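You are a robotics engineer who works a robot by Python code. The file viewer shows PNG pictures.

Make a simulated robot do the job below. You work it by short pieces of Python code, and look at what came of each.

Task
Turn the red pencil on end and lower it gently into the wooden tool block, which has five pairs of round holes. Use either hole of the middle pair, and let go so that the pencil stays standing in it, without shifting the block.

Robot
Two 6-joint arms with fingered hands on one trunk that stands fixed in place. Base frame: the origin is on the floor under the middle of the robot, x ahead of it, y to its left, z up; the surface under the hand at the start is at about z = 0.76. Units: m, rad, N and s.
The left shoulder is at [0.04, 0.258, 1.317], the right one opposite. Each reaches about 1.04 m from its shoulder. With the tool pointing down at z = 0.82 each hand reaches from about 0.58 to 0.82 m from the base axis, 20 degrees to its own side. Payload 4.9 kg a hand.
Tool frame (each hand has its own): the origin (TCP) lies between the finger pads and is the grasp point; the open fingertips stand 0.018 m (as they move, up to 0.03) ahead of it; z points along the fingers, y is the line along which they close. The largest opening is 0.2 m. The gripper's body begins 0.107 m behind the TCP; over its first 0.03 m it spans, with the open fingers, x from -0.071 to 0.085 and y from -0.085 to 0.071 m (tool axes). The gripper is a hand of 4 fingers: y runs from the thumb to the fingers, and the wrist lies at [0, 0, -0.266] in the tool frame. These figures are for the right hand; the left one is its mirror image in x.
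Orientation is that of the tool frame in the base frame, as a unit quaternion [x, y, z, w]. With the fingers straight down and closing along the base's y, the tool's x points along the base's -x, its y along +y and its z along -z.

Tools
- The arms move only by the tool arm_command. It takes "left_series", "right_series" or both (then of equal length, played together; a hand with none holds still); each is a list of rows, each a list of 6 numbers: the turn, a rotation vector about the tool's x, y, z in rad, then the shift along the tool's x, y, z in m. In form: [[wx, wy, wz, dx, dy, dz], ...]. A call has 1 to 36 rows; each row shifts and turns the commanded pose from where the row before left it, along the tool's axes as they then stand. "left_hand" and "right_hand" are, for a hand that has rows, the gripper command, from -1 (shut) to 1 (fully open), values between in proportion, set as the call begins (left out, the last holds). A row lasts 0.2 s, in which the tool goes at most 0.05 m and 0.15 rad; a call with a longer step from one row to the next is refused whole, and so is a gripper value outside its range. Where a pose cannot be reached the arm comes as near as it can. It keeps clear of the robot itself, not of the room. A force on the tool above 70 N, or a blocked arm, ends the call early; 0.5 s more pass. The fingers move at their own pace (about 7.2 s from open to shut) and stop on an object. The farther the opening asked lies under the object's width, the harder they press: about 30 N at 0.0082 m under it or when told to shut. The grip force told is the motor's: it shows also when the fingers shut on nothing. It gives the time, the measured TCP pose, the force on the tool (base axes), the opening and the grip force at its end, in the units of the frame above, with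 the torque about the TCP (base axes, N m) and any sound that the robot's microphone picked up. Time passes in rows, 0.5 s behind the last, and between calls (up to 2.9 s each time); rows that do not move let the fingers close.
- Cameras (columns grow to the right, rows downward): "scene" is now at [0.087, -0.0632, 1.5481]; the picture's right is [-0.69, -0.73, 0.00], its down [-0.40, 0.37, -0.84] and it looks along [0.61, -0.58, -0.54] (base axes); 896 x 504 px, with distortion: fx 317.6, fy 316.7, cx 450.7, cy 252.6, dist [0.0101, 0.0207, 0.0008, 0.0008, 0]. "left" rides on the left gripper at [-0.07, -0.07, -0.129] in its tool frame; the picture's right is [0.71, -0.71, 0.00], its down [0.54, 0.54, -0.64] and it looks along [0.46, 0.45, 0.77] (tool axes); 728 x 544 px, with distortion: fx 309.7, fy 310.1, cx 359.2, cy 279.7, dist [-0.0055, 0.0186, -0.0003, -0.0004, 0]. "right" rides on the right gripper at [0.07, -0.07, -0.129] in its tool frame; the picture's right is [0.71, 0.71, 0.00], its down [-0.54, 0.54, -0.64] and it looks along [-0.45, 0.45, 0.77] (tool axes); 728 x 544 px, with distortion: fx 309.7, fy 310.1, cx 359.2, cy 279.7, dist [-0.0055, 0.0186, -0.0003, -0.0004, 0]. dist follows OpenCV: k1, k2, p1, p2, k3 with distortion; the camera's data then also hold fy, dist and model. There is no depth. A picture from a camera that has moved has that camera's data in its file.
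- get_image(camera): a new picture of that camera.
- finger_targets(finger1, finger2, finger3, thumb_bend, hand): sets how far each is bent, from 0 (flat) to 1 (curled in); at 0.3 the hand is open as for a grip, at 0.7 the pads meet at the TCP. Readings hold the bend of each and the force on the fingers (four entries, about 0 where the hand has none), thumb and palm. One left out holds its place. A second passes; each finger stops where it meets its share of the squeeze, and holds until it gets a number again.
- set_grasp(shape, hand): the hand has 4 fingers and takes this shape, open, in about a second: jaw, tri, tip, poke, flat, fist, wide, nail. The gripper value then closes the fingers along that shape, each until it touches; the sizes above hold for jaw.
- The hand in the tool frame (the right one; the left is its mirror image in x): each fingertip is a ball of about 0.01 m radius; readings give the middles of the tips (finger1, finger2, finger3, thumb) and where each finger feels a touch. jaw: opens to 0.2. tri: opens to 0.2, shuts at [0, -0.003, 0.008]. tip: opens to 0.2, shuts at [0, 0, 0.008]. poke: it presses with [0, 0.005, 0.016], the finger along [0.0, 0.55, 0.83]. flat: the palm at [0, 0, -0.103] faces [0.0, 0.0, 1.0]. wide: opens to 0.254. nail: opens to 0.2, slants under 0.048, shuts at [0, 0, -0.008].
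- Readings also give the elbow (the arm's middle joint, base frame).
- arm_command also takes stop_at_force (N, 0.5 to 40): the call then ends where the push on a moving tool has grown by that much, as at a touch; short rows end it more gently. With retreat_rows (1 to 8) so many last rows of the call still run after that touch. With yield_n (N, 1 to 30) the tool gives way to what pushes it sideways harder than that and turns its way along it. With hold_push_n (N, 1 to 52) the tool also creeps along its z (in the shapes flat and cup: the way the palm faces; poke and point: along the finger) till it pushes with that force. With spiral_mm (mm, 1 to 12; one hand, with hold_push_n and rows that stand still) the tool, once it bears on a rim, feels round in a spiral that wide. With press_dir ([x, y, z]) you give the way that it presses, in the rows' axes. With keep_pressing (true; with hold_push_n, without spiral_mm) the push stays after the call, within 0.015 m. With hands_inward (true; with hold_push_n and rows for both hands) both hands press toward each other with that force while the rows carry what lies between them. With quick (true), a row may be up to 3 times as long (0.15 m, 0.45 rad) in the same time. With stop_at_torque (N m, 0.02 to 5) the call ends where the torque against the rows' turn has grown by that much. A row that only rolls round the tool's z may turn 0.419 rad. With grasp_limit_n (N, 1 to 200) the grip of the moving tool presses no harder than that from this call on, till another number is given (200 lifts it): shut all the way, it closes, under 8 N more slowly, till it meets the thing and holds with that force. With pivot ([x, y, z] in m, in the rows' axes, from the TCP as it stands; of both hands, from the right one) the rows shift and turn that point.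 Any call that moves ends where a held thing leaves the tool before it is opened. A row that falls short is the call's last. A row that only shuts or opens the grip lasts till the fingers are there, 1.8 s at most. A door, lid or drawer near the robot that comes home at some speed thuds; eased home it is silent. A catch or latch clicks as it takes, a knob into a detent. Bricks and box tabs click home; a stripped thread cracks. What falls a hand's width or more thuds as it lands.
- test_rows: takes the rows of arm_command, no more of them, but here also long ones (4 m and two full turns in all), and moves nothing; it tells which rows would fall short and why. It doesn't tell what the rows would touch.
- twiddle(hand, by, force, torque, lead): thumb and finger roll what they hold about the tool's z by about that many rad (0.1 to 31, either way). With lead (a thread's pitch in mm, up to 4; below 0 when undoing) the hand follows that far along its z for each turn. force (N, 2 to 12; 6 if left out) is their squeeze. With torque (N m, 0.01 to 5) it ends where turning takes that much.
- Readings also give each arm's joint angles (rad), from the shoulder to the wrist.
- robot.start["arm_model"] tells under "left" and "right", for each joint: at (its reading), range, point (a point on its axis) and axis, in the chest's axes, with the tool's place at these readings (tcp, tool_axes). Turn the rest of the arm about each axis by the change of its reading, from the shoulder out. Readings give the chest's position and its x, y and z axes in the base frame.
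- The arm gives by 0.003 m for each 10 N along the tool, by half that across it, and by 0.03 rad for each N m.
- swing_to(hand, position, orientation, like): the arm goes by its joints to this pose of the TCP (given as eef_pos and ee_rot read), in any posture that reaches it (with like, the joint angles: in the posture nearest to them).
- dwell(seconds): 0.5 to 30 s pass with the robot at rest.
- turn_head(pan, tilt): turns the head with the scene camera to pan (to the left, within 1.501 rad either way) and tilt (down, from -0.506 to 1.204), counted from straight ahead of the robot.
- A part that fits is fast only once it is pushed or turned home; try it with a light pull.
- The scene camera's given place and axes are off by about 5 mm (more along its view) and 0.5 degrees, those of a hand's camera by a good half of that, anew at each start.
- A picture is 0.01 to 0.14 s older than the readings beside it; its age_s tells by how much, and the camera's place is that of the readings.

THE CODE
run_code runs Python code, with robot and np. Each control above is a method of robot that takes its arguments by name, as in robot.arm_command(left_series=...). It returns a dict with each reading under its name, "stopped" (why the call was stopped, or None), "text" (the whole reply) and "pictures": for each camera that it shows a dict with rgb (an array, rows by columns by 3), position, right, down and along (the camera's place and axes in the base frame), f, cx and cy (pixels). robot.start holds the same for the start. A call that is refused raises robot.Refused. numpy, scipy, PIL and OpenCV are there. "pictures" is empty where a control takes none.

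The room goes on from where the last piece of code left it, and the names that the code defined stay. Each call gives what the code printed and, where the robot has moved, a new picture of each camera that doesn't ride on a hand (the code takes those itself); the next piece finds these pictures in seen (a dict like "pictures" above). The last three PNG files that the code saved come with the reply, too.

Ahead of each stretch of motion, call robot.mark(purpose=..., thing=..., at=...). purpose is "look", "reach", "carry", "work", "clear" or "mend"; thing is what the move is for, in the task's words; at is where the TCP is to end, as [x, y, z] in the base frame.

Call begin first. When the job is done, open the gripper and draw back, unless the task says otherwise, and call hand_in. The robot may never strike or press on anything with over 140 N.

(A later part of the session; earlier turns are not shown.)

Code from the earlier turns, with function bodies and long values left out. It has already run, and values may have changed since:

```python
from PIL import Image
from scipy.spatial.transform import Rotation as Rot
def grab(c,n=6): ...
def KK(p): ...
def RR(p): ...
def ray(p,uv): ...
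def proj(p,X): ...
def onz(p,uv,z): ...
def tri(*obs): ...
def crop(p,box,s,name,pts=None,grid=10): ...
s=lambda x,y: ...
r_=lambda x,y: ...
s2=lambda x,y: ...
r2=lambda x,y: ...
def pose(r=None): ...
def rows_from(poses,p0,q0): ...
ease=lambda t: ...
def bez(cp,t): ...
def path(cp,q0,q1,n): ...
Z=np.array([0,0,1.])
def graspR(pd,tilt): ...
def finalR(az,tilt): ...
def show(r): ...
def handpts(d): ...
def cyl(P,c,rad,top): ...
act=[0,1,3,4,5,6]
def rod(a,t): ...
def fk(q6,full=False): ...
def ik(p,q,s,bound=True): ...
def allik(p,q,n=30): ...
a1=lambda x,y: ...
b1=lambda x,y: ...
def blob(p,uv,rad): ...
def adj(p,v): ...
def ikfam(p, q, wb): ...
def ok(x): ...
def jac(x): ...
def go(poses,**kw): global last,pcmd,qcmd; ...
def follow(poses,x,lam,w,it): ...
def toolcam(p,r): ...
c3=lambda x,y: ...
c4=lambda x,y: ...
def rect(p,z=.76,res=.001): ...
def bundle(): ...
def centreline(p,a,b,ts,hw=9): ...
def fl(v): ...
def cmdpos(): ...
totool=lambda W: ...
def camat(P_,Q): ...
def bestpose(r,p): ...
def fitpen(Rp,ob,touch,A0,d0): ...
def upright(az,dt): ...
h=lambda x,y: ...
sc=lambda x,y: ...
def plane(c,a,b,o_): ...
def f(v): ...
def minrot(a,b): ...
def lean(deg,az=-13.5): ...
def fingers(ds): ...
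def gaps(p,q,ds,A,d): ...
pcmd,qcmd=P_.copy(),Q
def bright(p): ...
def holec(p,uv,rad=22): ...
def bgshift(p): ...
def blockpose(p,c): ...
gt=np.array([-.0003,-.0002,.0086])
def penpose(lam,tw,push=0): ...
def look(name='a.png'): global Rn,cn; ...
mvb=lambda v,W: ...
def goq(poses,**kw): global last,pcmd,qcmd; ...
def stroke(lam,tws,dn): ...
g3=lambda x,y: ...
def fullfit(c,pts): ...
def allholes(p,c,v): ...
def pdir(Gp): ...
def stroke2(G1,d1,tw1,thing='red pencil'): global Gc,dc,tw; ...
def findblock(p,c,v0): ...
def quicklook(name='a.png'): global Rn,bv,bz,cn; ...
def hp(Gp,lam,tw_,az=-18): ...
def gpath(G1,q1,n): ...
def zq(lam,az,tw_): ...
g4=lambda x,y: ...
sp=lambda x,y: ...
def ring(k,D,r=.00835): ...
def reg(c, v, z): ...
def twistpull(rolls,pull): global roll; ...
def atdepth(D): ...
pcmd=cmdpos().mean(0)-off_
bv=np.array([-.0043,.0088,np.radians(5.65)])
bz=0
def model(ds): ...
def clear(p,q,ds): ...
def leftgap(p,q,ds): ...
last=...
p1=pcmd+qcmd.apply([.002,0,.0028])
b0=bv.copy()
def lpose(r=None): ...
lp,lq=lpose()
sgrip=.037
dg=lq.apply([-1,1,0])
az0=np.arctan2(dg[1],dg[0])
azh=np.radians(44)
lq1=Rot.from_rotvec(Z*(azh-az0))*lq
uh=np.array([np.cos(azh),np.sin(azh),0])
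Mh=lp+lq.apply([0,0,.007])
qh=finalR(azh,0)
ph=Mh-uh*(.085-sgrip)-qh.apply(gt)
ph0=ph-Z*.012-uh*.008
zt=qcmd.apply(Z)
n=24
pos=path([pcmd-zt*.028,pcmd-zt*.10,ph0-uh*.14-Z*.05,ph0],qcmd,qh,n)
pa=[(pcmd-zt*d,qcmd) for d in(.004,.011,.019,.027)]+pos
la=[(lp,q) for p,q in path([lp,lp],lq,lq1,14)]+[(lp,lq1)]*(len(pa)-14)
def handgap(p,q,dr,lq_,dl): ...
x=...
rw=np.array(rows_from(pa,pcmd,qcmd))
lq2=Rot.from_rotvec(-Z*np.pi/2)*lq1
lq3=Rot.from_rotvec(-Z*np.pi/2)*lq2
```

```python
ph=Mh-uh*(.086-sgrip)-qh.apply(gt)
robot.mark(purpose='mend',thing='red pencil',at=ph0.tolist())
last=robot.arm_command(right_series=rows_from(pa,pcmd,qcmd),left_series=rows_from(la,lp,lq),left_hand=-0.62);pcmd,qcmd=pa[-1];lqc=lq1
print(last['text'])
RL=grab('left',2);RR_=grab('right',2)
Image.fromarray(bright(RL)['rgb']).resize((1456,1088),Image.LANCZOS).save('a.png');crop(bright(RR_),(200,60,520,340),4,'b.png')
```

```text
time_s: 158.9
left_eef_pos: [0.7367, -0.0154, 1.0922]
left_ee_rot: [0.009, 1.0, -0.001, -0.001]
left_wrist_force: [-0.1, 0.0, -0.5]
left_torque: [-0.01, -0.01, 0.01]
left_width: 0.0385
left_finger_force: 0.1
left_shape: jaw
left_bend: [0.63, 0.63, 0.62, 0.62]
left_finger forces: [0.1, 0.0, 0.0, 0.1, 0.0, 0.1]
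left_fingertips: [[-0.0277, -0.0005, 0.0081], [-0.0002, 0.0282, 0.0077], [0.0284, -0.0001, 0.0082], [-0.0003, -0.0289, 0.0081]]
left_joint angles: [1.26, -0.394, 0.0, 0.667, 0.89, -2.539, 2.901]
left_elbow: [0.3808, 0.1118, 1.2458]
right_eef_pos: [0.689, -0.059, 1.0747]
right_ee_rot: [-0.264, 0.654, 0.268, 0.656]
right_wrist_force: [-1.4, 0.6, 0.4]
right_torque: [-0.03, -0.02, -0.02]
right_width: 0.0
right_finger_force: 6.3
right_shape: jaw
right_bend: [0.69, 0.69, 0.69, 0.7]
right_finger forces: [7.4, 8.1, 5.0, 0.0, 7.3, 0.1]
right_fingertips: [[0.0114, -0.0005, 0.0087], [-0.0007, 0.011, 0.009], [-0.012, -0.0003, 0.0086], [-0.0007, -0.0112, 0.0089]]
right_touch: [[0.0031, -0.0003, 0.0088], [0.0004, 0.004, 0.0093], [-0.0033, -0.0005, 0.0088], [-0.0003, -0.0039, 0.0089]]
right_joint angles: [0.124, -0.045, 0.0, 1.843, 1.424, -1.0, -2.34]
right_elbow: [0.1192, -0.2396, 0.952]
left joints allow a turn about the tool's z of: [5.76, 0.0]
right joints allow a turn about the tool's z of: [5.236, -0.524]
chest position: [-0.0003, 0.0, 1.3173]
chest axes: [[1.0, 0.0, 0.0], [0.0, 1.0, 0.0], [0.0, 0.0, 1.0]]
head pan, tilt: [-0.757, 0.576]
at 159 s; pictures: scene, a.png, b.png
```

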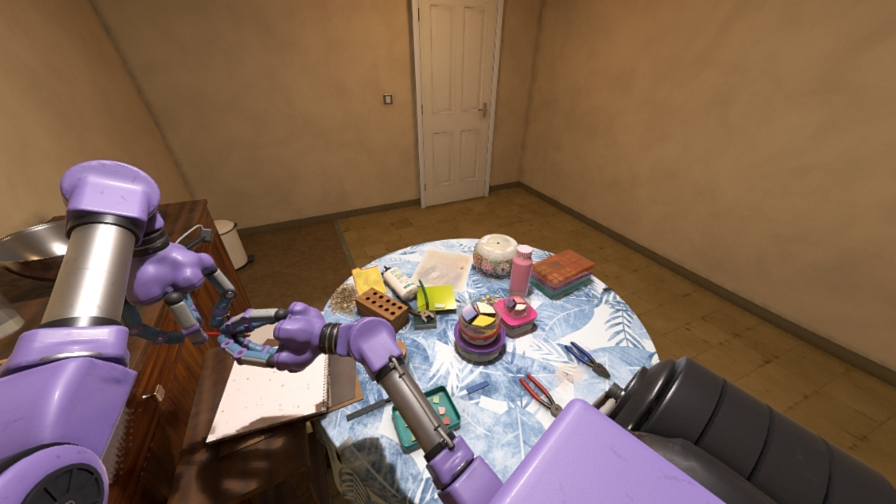

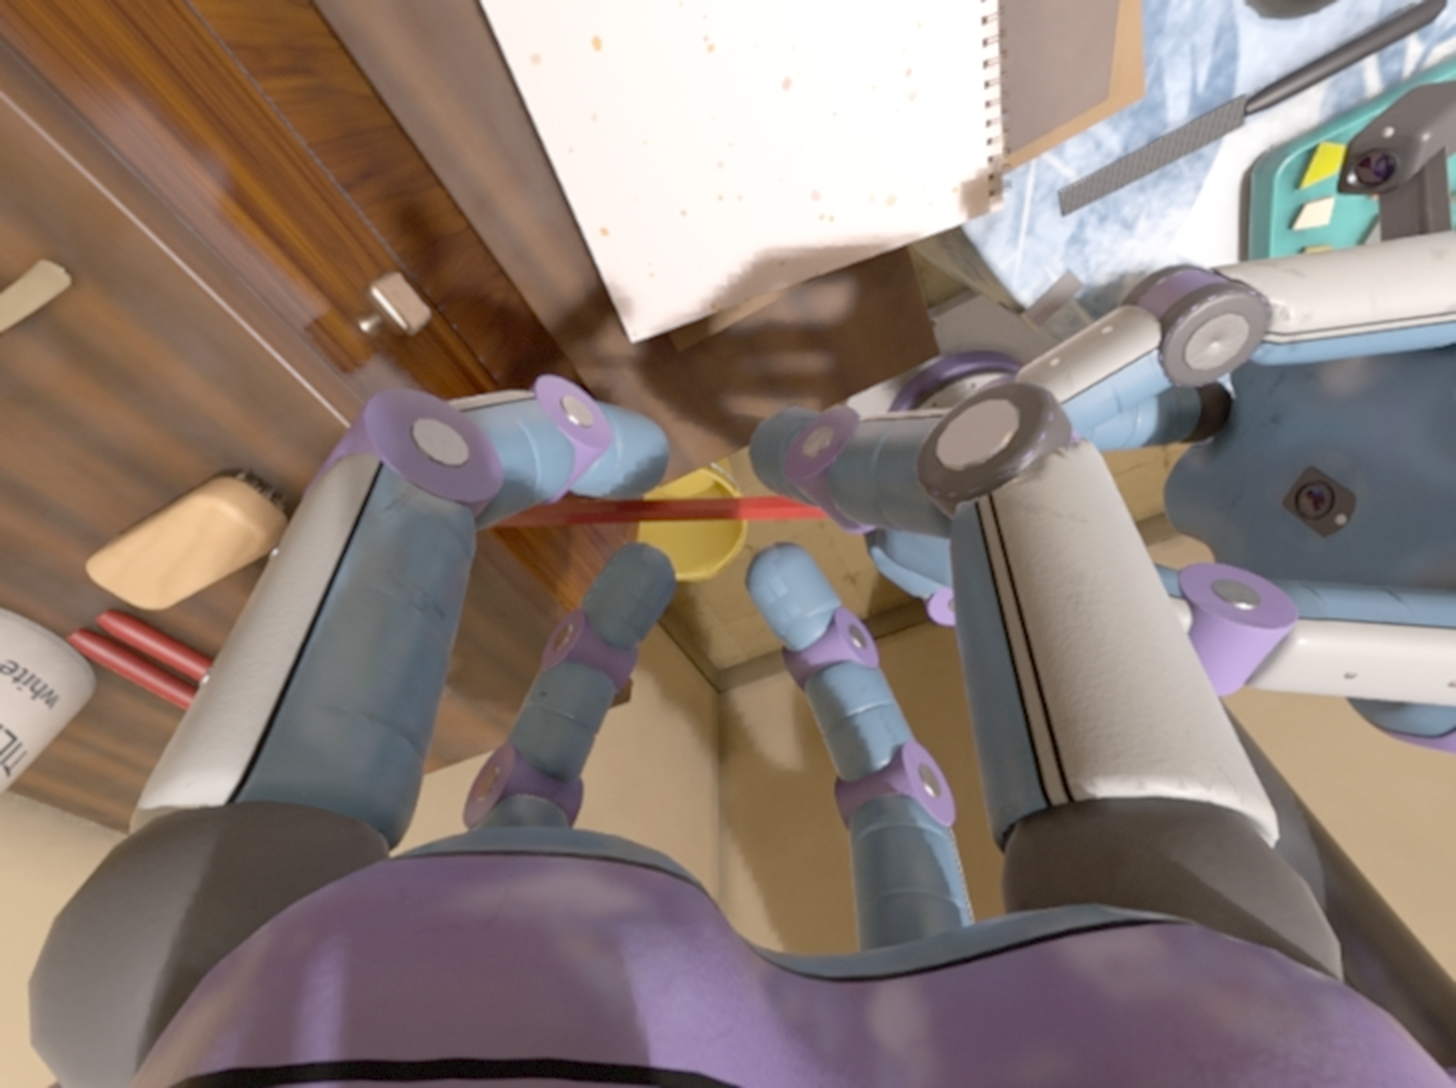

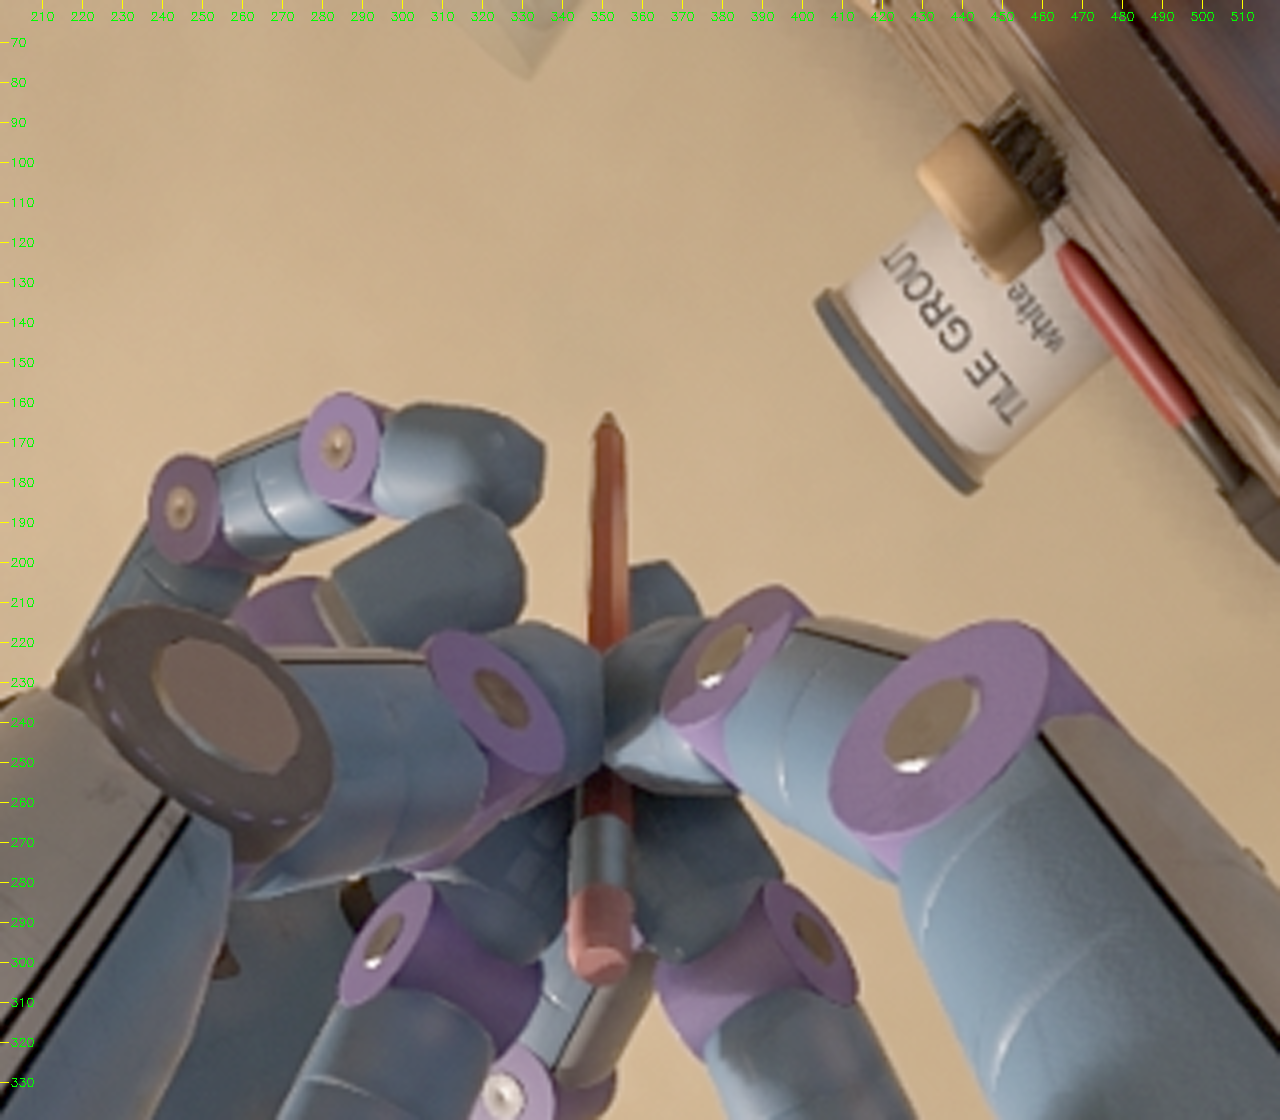

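```python
lt=np.array(last['left_fingertips']);lpm,lqm=lpose()
cl=dict(RL);cl['position']=lp+lqm.apply([-.07,-.07,-.129]);WT=lqm.apply(lt)+lp
P_,Q=pose();cr=camat(pcmd,Q)
pen=Q.apply([gt+Z*s_ for s_ in(-sgrip,0,.03,.06,.1,.1745-sgrip)])+pcmd
crop(bright(RL),(230,180,480,340),5,'a.png',proj(cl,np.vstack([WT,pen])));crop(bright(RR_),(270,145,410,320),6,'b.png',proj(cr,np.vstack([WT,pen])))
print(proj(cl,WT),proj(cl,pen),proj(cr,WT),pen[3]-Mh,P_-pcmd,lpm-lp)
```

```text
[[321.4202 224.5199]
 [325.2433 284.7446]
 [393.9522 284.529 ]
 [399.9544 223.3526]] [[522.0843 245.1224]
 [457.443  245.5848]
 [405.0262 245.9369]
 [352.5323 246.2881]
 [282.4668 246.7609]
 [216.6902 247.1886]] [[320.1663 182.5866]
 [359.4021 217.4904]
 [360.5826 247.045 ]
 [313.5357 208.4353]] [ 0.0027  0.003  -0.0117] [-0.0013  0.0001  0.0021] [-0.0002 -0.001   0.0003]
at 159 s; pictures: a.png, b.png
```

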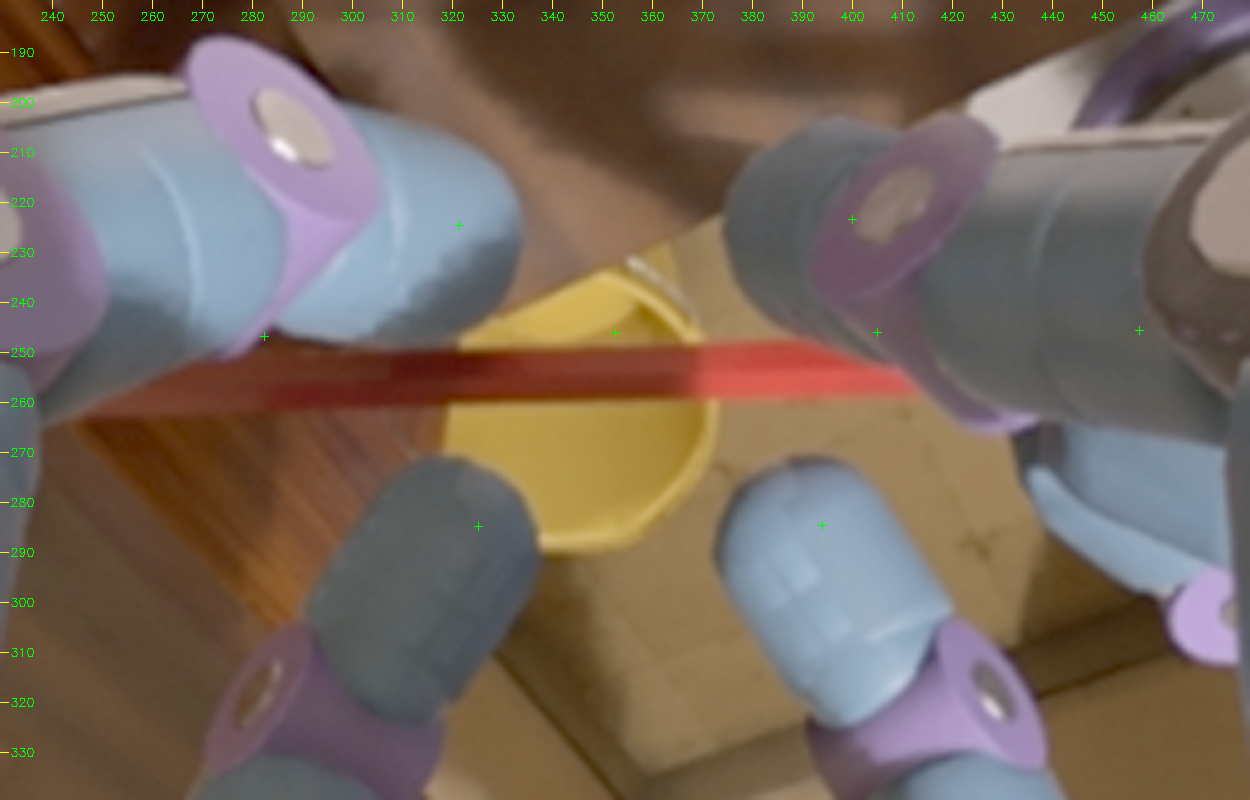

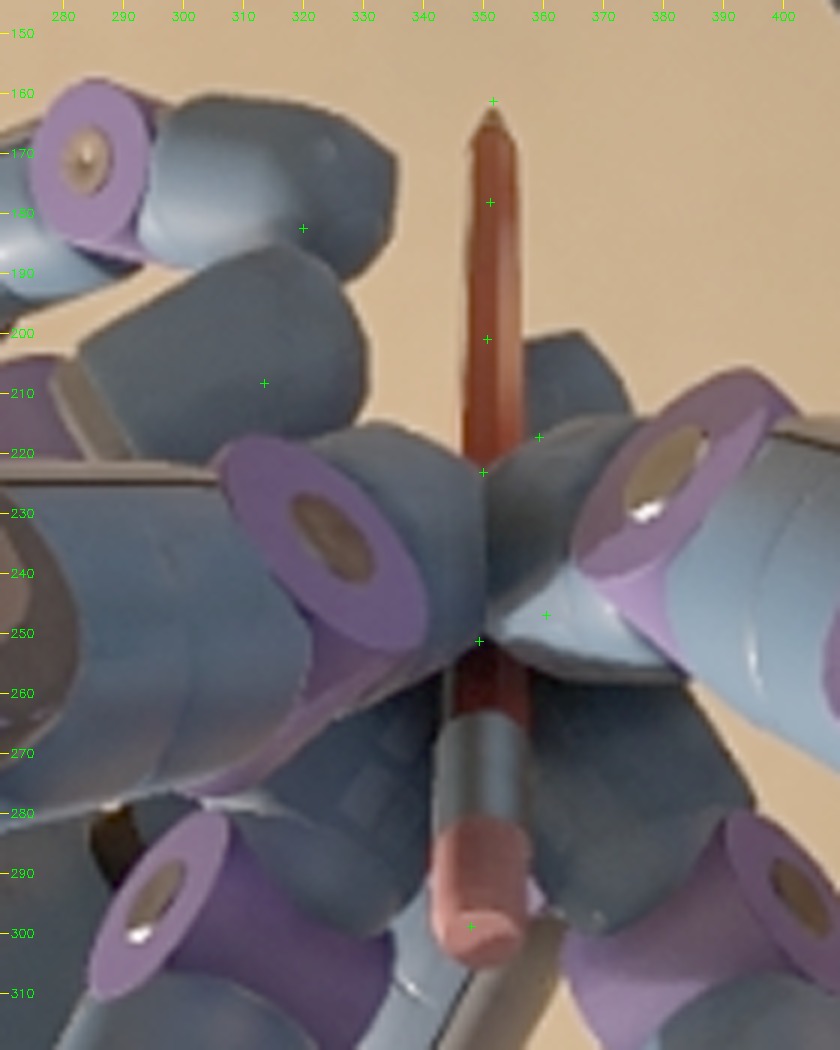

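```python
wh=np.cross(Z,uh);corr=-.002*wh-.002*Z;ph1=ph+corr
robot.mark(purpose='mend',thing='red pencil',at=ph1.tolist())
goq(path([pcmd,ph1],qcmd,qh,4));print(last['stopped'],pose()[0]-pcmd,last['left_finger forces'],[k for k in last if 'reach' in k])
RL=grab('left',2);RR_=grab('right',2);P_,Q=pose();cr=camat(pcmd-corr,Q);pen=Q.apply([gt+Z*s_ for s_ in(-sgrip,0,.03,.06,.1,.1745-sgrip)])+pcmd-corr
crop(bright(RL),(230,180,480,340),5,'a.png',proj(cl,np.vstack([WT,pen]))+[-4.8,3.3]);crop(bright(RR_),(270,145,410,320),6,'b.png',proj(cr,np.vstack([WT,pen])))
```

```text
None [-0.0014 -0.0014  0.0019] [0.0, 0.0, 0.0, 0.1, 0.1, 0.0] []
at 161 s; pictures: scene, a.png, b.png
```

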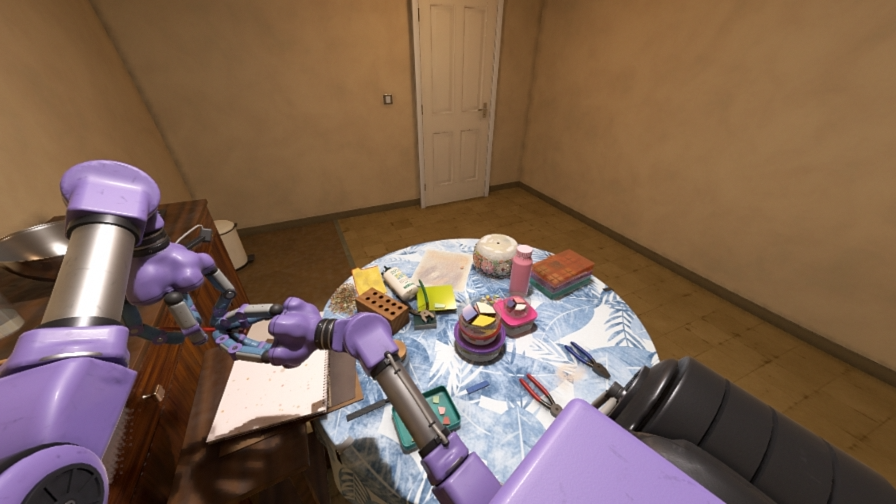

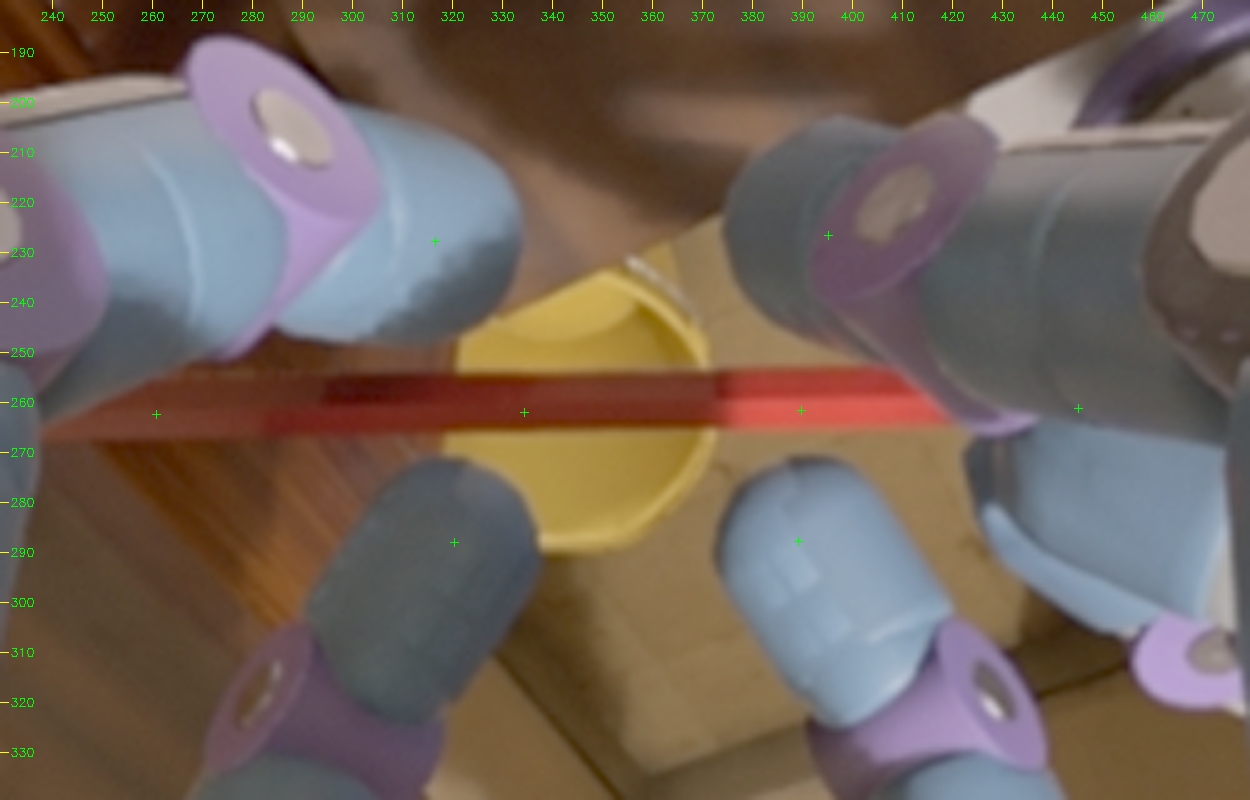

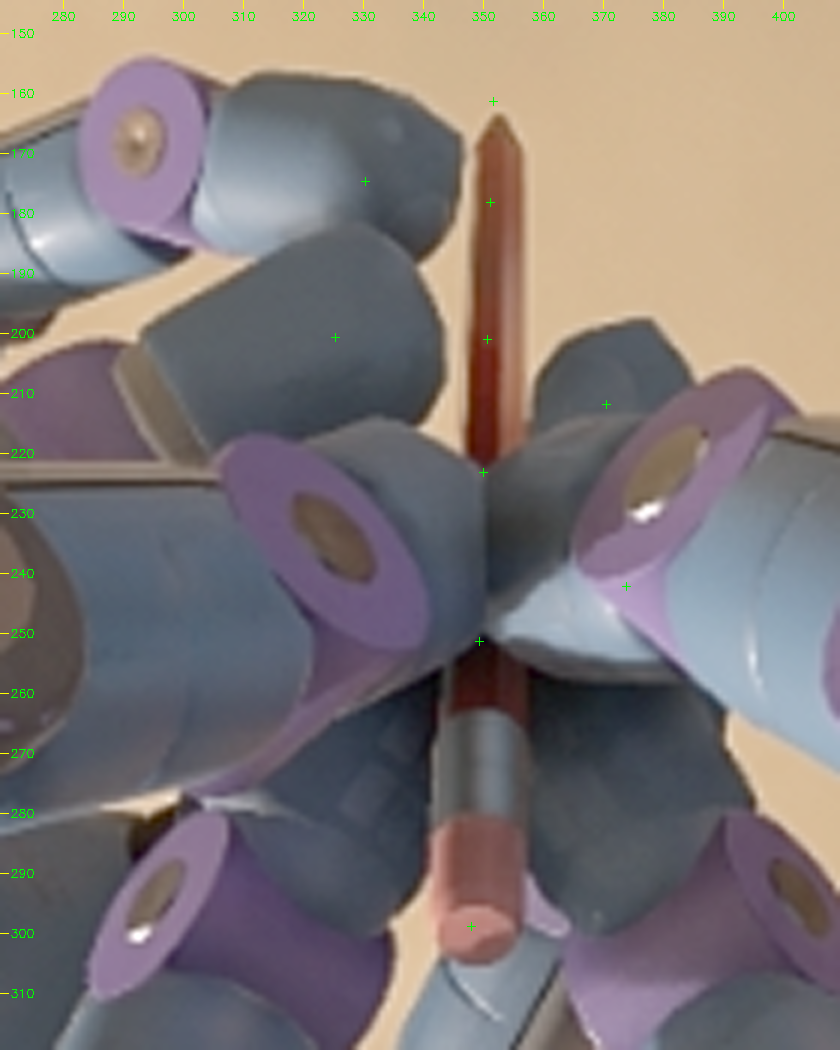

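```python
ph1=pcmd+Z*.0008+wh*.0005
zero=[[0.]*6]
last=robot.arm_command(right_series=rows_from([(ph1,qh)]*6,pcmd,qcmd),left_series=zero*6,left_hand=-1,grasp_limit_n=5);pcmd=ph1
last=robot.arm_command(left_series=zero*3)
for k in last:
    if any(w in k for w in('finger','touch','mean','stopped')):print(k,last[k])
RL=grab('left',2);RR_=grab('right',2)
crop(bright(RL),(230,180,480,340),5,'a.png');crop(bright(RR_),(270,145,410,320),6,'b.png')
```

```text
stopped None
left_mean force [0.29, -0.21, -0.05]
left_finger_force 3.6
left_finger forces [0.1, 0.0, 2.3, 0.0, 1.9, 0.0]
left_fingertips [[-0.0127, 0.0003, 0.0062], [0.0, 0.0132, 0.0058], [0.0128, 0.0009, 0.0072], [0.0006, -0.014, 0.0071]]
left_touch [None, None, [0.0088, -0.0019, 0.0023], [0.0039, -0.0103, 0.0022]]
right_mean force [-0.02, -0.19, 0.99]
right_finger_force 5.0
right_finger forces [6.0, 7.4, 4.9, 0.1, 6.8, 0.0]
right_fingertips [[0.0114, -0.0005, 0.0087], [-0.0007, 0.011, 0.009], [-0.0114, -0.0013, 0.0079], [-0.0007, -0.0112, 0.0089]]
right_touch [[0.0049, 0.0003, 0.0084], [0.0004, 0.0037, 0.0089], [-0.0048, 0.0008, 0.0098], [0.0, -0.0043, 0.0098]]
at 169 s; pictures: scene, a.png, b.png
```

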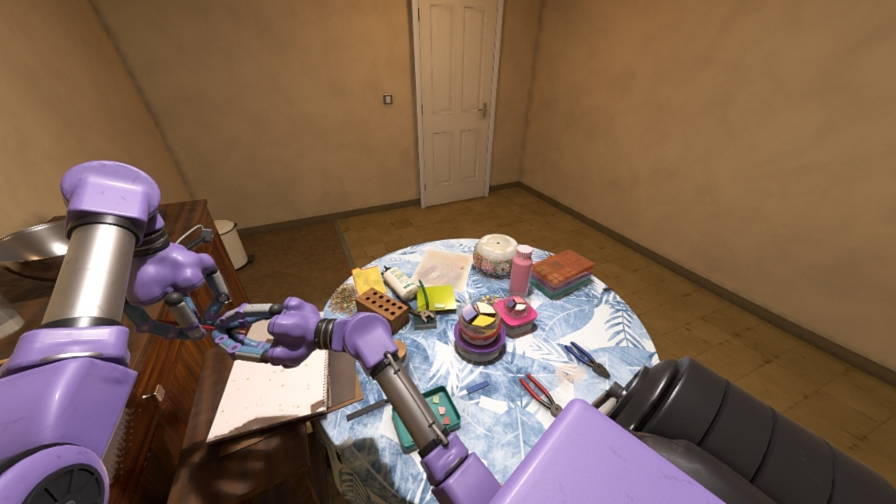

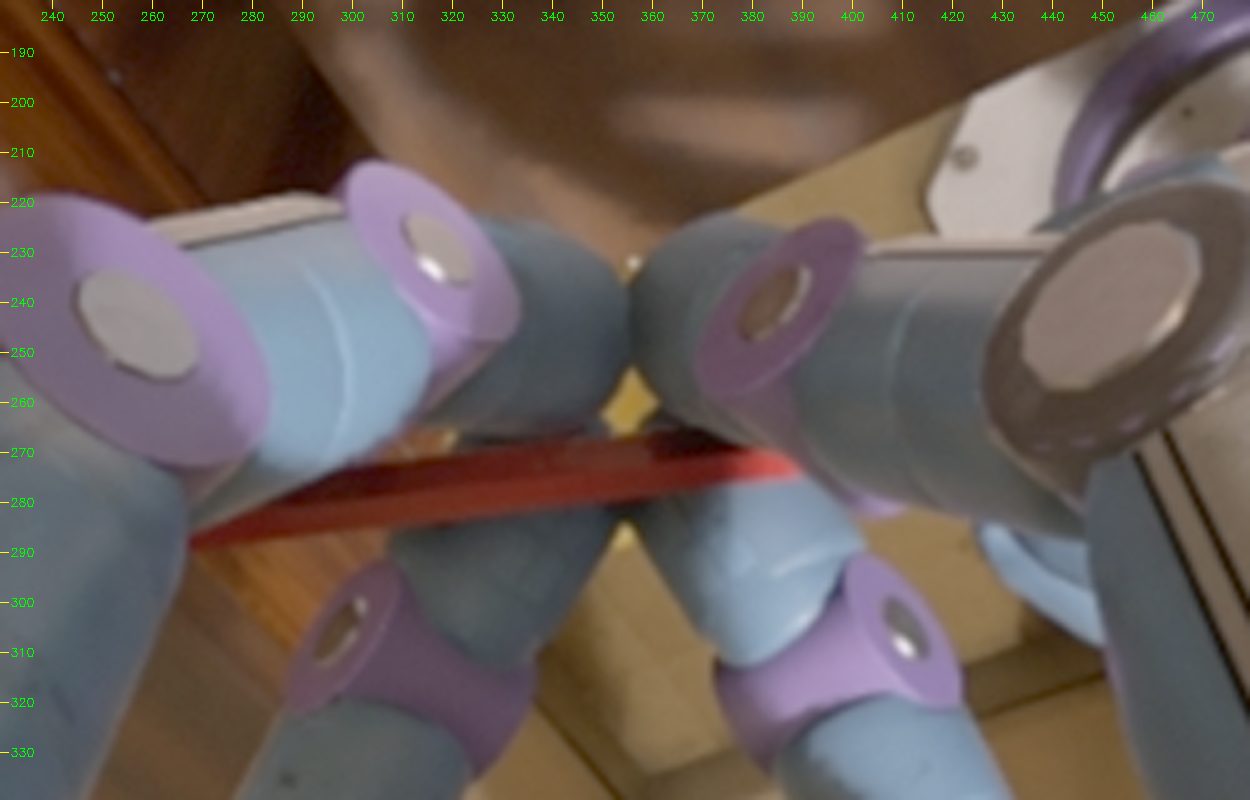

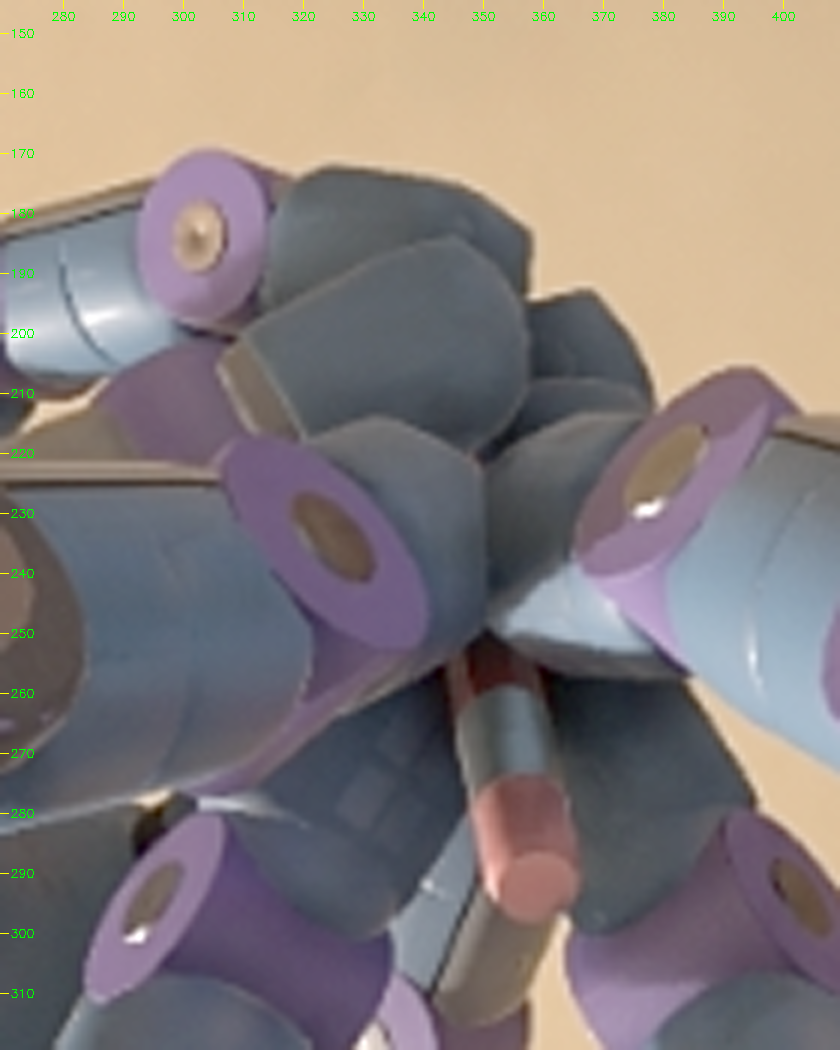

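```python
ph1=pcmd+Z*.008+uh*.004
last=robot.arm_command(right_series=rows_from(path([pcmd,ph1],qcmd,qh,4)+[(ph1,qh)]*3,pcmd,qcmd),left_series=zero*7,left_hand=-0.92);pcmd=ph1
def hlook():
    global RL,RR_
    for k in last:
        if any(w in k for w in('finger forces','left_fingertips','left_touch','stopped','sound')):print(k,last[k])
    RL=grab('left',1);RR_=grab('right',1)
    crop(bright(RL),(130,140,580,380),3,'a.png');crop(bright(RR_),(270,145,410,320),6,'b.png')
hlook();crop(bright(grab('scene',2)),(120,270,300,390),7,'c.png')
```

```text
stopped None
left_finger forces [0.0, 0.1, 0.1, 0.1, 0.0, 0.1]
left_fingertips [[-0.013, 0.0002, 0.0072], [-0.0004, 0.0129, 0.0072], [0.0117, 0.0004, 0.0075], [0.0004, -0.0133, 0.0077]]
right_finger forces [6.1, 7.3, 4.2, 0.0, 6.8, 0.0]
at 175 s; pictures: scene, a.png, b.png, c.png
```

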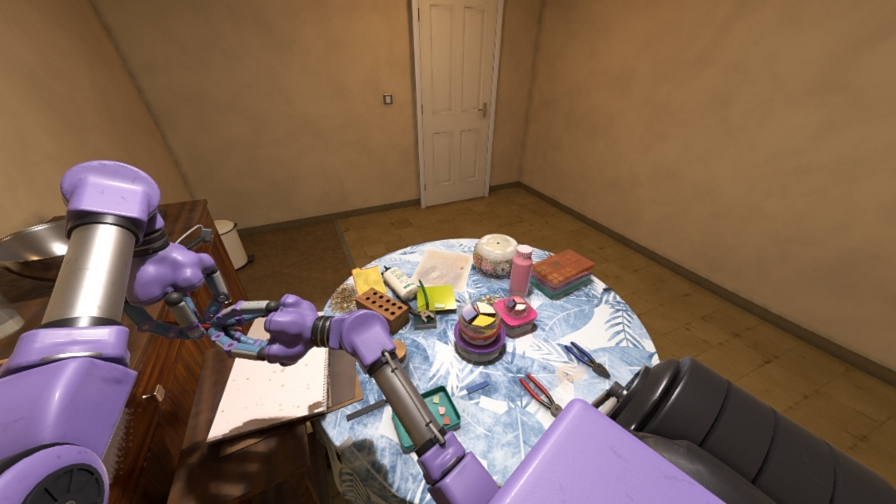

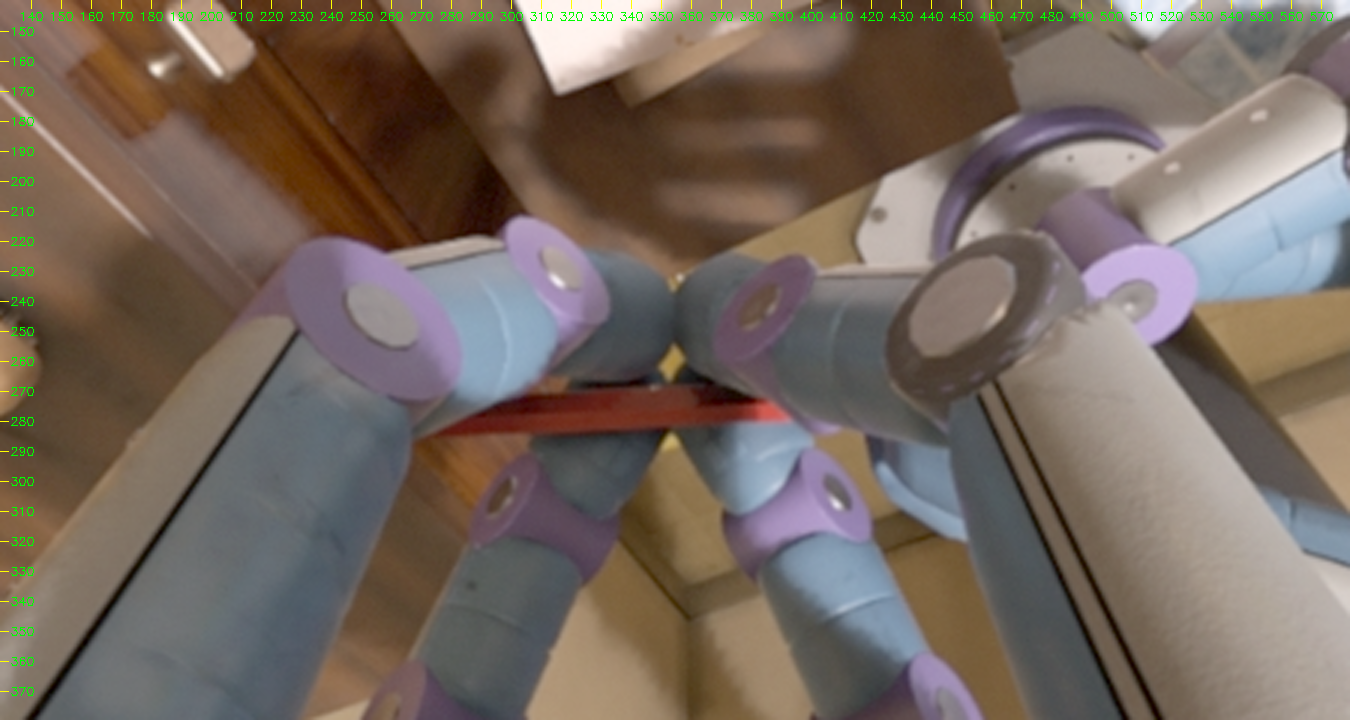

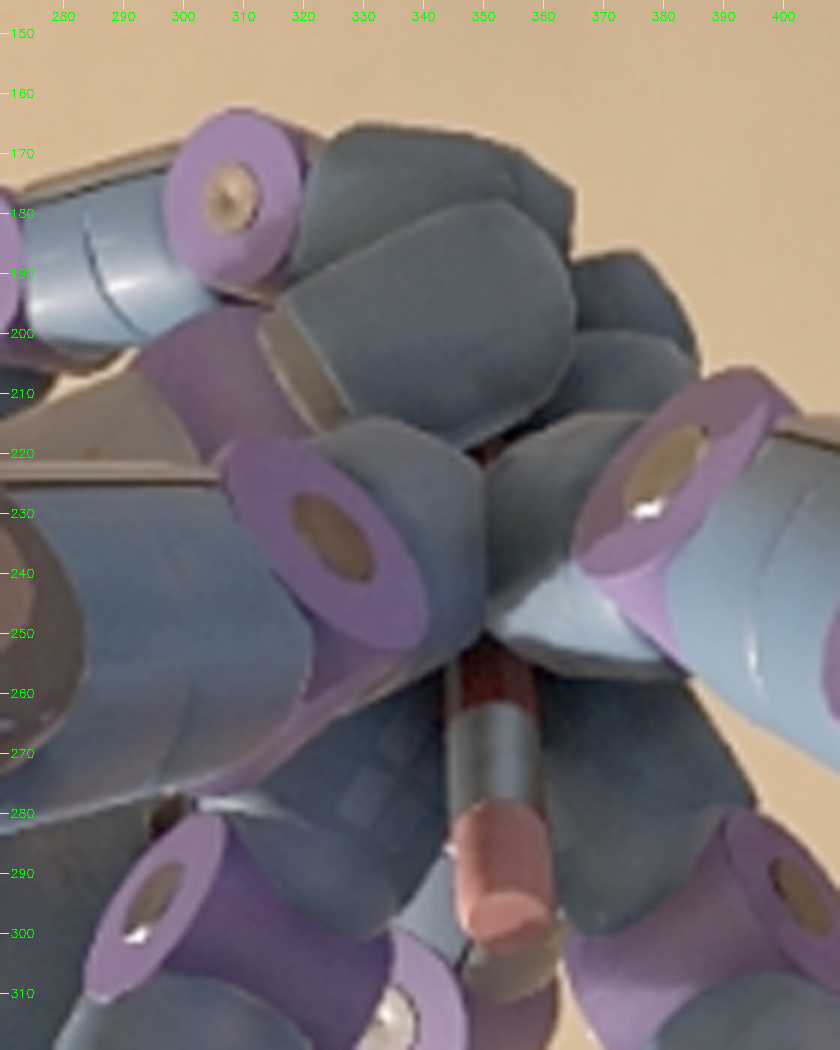

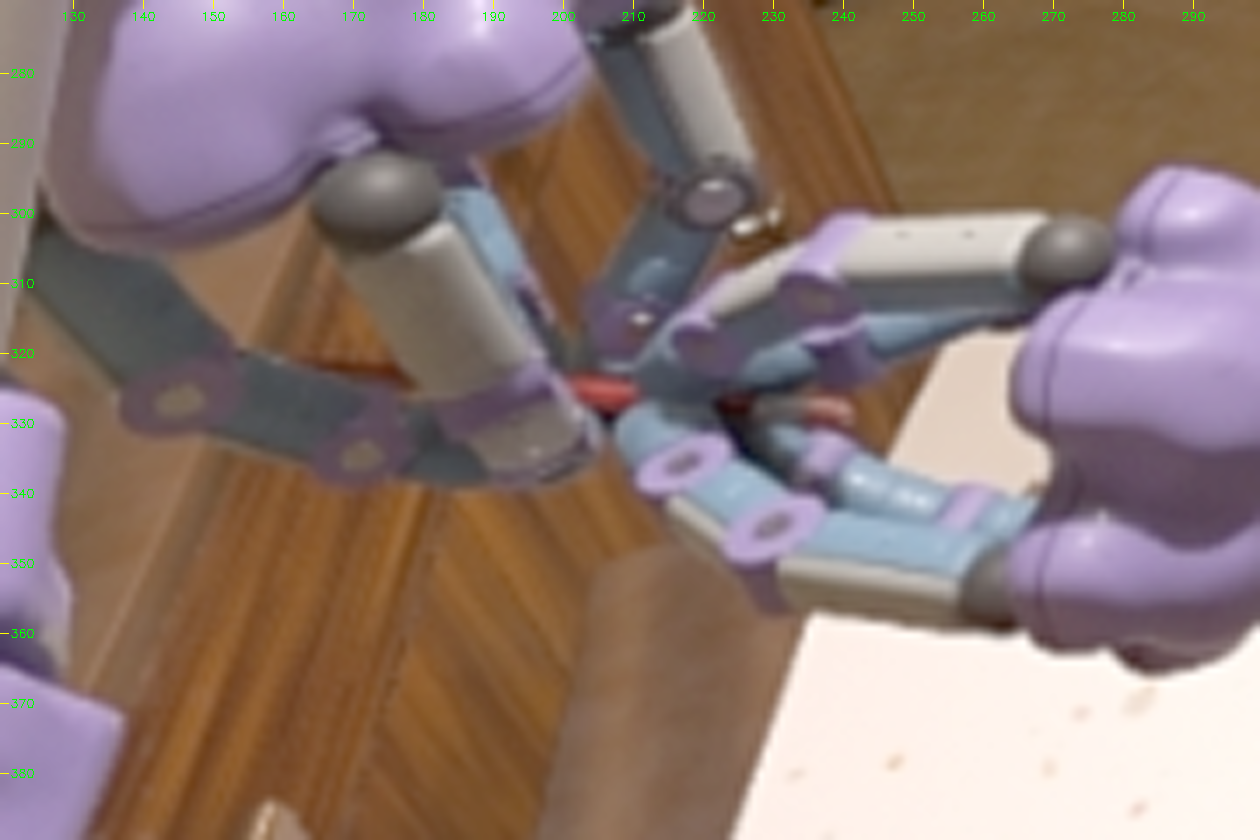

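```python
import inspect
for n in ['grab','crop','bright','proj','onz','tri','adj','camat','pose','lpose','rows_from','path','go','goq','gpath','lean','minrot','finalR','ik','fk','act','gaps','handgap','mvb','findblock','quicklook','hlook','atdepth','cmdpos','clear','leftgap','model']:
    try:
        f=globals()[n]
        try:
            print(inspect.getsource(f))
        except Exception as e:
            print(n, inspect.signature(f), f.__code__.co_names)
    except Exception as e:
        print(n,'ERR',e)
print(hlook())
```

```text
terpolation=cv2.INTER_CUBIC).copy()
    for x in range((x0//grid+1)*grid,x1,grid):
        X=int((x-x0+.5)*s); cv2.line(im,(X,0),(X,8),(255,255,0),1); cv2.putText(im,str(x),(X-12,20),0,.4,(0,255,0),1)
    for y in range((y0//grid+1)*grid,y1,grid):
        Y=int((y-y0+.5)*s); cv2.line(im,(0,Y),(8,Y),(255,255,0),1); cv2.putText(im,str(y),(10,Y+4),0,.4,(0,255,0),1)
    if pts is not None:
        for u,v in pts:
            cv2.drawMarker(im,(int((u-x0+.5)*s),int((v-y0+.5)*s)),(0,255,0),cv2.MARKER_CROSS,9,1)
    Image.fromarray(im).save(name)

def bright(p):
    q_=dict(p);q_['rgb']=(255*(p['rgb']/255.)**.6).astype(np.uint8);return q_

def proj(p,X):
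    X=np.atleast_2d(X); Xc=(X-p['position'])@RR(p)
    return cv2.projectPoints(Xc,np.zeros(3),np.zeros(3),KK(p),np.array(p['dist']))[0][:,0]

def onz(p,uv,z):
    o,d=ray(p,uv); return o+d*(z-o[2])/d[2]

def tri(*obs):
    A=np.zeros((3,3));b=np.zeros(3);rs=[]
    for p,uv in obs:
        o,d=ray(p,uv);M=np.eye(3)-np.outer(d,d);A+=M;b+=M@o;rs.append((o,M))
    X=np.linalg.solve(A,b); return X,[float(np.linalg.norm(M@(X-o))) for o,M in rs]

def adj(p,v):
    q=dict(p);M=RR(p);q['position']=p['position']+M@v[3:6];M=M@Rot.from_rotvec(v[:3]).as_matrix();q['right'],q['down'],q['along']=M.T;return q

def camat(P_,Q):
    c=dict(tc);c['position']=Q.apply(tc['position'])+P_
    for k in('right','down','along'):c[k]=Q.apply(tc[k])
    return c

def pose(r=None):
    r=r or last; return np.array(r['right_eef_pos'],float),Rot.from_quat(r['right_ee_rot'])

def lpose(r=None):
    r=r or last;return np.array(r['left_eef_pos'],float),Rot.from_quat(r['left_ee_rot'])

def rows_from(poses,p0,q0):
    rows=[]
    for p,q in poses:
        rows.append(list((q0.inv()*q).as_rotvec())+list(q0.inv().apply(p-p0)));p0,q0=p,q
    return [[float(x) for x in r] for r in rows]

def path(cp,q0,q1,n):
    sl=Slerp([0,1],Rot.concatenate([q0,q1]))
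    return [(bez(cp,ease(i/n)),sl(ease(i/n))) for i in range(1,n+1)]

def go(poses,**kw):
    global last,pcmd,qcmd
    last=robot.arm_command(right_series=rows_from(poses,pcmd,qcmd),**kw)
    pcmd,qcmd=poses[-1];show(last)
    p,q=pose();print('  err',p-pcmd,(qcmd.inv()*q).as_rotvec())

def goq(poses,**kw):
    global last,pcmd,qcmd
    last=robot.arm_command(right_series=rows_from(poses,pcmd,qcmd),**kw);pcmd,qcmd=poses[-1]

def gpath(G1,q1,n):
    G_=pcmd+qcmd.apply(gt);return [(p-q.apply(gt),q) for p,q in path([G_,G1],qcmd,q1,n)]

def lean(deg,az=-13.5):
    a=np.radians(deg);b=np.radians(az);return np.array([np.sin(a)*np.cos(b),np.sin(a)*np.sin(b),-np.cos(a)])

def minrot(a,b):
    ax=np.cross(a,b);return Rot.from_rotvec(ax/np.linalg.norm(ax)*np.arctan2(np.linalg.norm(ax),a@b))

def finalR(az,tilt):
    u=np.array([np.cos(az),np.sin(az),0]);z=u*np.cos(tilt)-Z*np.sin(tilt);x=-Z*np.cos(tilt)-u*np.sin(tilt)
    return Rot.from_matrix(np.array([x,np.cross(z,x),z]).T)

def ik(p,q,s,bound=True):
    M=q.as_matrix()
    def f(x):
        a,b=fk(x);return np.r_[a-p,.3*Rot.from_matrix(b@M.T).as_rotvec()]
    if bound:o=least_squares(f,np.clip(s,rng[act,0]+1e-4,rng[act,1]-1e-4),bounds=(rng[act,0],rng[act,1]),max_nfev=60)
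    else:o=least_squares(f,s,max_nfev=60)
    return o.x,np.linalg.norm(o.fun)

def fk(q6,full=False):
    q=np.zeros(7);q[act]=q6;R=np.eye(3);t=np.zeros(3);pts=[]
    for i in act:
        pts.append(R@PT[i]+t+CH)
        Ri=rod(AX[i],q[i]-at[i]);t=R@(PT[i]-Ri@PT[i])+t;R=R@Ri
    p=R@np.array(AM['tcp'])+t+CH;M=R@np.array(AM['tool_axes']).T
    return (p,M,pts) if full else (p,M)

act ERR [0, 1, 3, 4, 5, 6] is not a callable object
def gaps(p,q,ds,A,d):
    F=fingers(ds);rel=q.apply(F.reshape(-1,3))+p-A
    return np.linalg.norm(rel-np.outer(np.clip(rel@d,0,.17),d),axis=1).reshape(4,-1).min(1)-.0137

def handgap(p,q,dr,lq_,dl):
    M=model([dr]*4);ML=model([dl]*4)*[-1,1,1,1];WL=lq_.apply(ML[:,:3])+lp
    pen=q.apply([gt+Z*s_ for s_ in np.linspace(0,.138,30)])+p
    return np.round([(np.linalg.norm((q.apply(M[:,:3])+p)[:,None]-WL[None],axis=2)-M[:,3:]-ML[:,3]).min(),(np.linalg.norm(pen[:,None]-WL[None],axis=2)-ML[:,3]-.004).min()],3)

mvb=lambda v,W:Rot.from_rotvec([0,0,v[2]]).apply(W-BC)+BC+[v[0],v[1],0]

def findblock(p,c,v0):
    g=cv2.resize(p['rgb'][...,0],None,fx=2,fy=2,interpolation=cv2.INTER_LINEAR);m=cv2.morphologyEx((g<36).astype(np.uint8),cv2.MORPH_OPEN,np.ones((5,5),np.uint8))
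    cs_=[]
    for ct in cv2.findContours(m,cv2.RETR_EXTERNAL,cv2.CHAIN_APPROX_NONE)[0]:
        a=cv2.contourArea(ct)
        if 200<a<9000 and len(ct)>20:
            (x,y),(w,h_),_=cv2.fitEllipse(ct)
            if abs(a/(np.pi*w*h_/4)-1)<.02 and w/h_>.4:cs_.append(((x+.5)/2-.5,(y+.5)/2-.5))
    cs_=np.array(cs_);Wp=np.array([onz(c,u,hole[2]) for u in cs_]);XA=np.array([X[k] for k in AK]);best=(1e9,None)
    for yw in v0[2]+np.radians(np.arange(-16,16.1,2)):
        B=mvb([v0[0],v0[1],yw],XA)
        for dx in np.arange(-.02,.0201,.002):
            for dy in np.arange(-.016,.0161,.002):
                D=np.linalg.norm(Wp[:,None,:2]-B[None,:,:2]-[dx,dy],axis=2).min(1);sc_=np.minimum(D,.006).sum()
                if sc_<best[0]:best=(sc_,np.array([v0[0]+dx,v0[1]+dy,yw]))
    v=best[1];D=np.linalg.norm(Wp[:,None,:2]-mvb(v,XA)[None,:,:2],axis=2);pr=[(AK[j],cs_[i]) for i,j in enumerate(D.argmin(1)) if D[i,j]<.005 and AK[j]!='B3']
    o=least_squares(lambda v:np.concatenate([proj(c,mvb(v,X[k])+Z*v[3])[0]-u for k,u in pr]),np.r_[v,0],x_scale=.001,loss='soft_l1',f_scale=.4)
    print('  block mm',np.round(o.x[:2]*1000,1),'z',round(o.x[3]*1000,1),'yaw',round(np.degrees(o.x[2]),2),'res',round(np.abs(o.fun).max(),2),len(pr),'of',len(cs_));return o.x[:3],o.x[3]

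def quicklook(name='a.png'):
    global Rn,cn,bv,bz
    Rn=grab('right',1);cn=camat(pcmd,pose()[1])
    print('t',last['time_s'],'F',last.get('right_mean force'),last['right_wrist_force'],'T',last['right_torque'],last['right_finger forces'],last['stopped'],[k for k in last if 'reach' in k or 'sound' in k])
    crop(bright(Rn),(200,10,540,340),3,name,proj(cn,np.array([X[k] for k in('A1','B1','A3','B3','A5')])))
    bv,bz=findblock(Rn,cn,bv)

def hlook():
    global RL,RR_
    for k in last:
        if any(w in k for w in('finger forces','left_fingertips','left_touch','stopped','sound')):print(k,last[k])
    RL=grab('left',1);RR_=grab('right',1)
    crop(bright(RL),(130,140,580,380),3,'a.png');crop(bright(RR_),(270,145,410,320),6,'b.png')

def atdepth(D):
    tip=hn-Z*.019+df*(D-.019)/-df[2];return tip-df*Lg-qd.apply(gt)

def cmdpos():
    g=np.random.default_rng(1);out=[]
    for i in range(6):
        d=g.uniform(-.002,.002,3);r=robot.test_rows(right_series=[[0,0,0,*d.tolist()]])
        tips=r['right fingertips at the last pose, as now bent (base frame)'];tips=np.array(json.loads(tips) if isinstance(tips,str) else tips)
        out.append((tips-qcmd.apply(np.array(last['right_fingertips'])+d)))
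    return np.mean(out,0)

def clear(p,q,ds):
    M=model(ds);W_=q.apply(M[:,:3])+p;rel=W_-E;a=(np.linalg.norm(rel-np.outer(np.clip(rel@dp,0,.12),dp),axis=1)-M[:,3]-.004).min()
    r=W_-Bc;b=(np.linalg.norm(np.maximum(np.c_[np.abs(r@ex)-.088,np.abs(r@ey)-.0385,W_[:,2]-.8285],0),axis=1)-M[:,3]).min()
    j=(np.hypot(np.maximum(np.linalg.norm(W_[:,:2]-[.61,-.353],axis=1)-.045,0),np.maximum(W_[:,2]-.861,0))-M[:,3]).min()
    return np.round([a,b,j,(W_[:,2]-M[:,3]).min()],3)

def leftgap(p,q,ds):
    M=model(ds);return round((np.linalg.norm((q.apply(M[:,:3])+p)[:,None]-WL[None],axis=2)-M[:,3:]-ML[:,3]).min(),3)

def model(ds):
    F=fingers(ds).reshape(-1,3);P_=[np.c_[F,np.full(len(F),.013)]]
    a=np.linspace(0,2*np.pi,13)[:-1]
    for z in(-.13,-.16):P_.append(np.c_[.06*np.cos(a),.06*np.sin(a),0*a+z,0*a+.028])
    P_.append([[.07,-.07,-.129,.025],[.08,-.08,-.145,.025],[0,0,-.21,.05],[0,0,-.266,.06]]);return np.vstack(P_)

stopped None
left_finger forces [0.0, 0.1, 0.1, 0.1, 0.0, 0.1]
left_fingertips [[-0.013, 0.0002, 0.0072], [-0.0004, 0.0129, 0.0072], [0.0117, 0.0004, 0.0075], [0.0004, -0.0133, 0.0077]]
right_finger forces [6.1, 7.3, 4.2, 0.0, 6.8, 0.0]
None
at 178 s; pictures: a.png, b.png
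```

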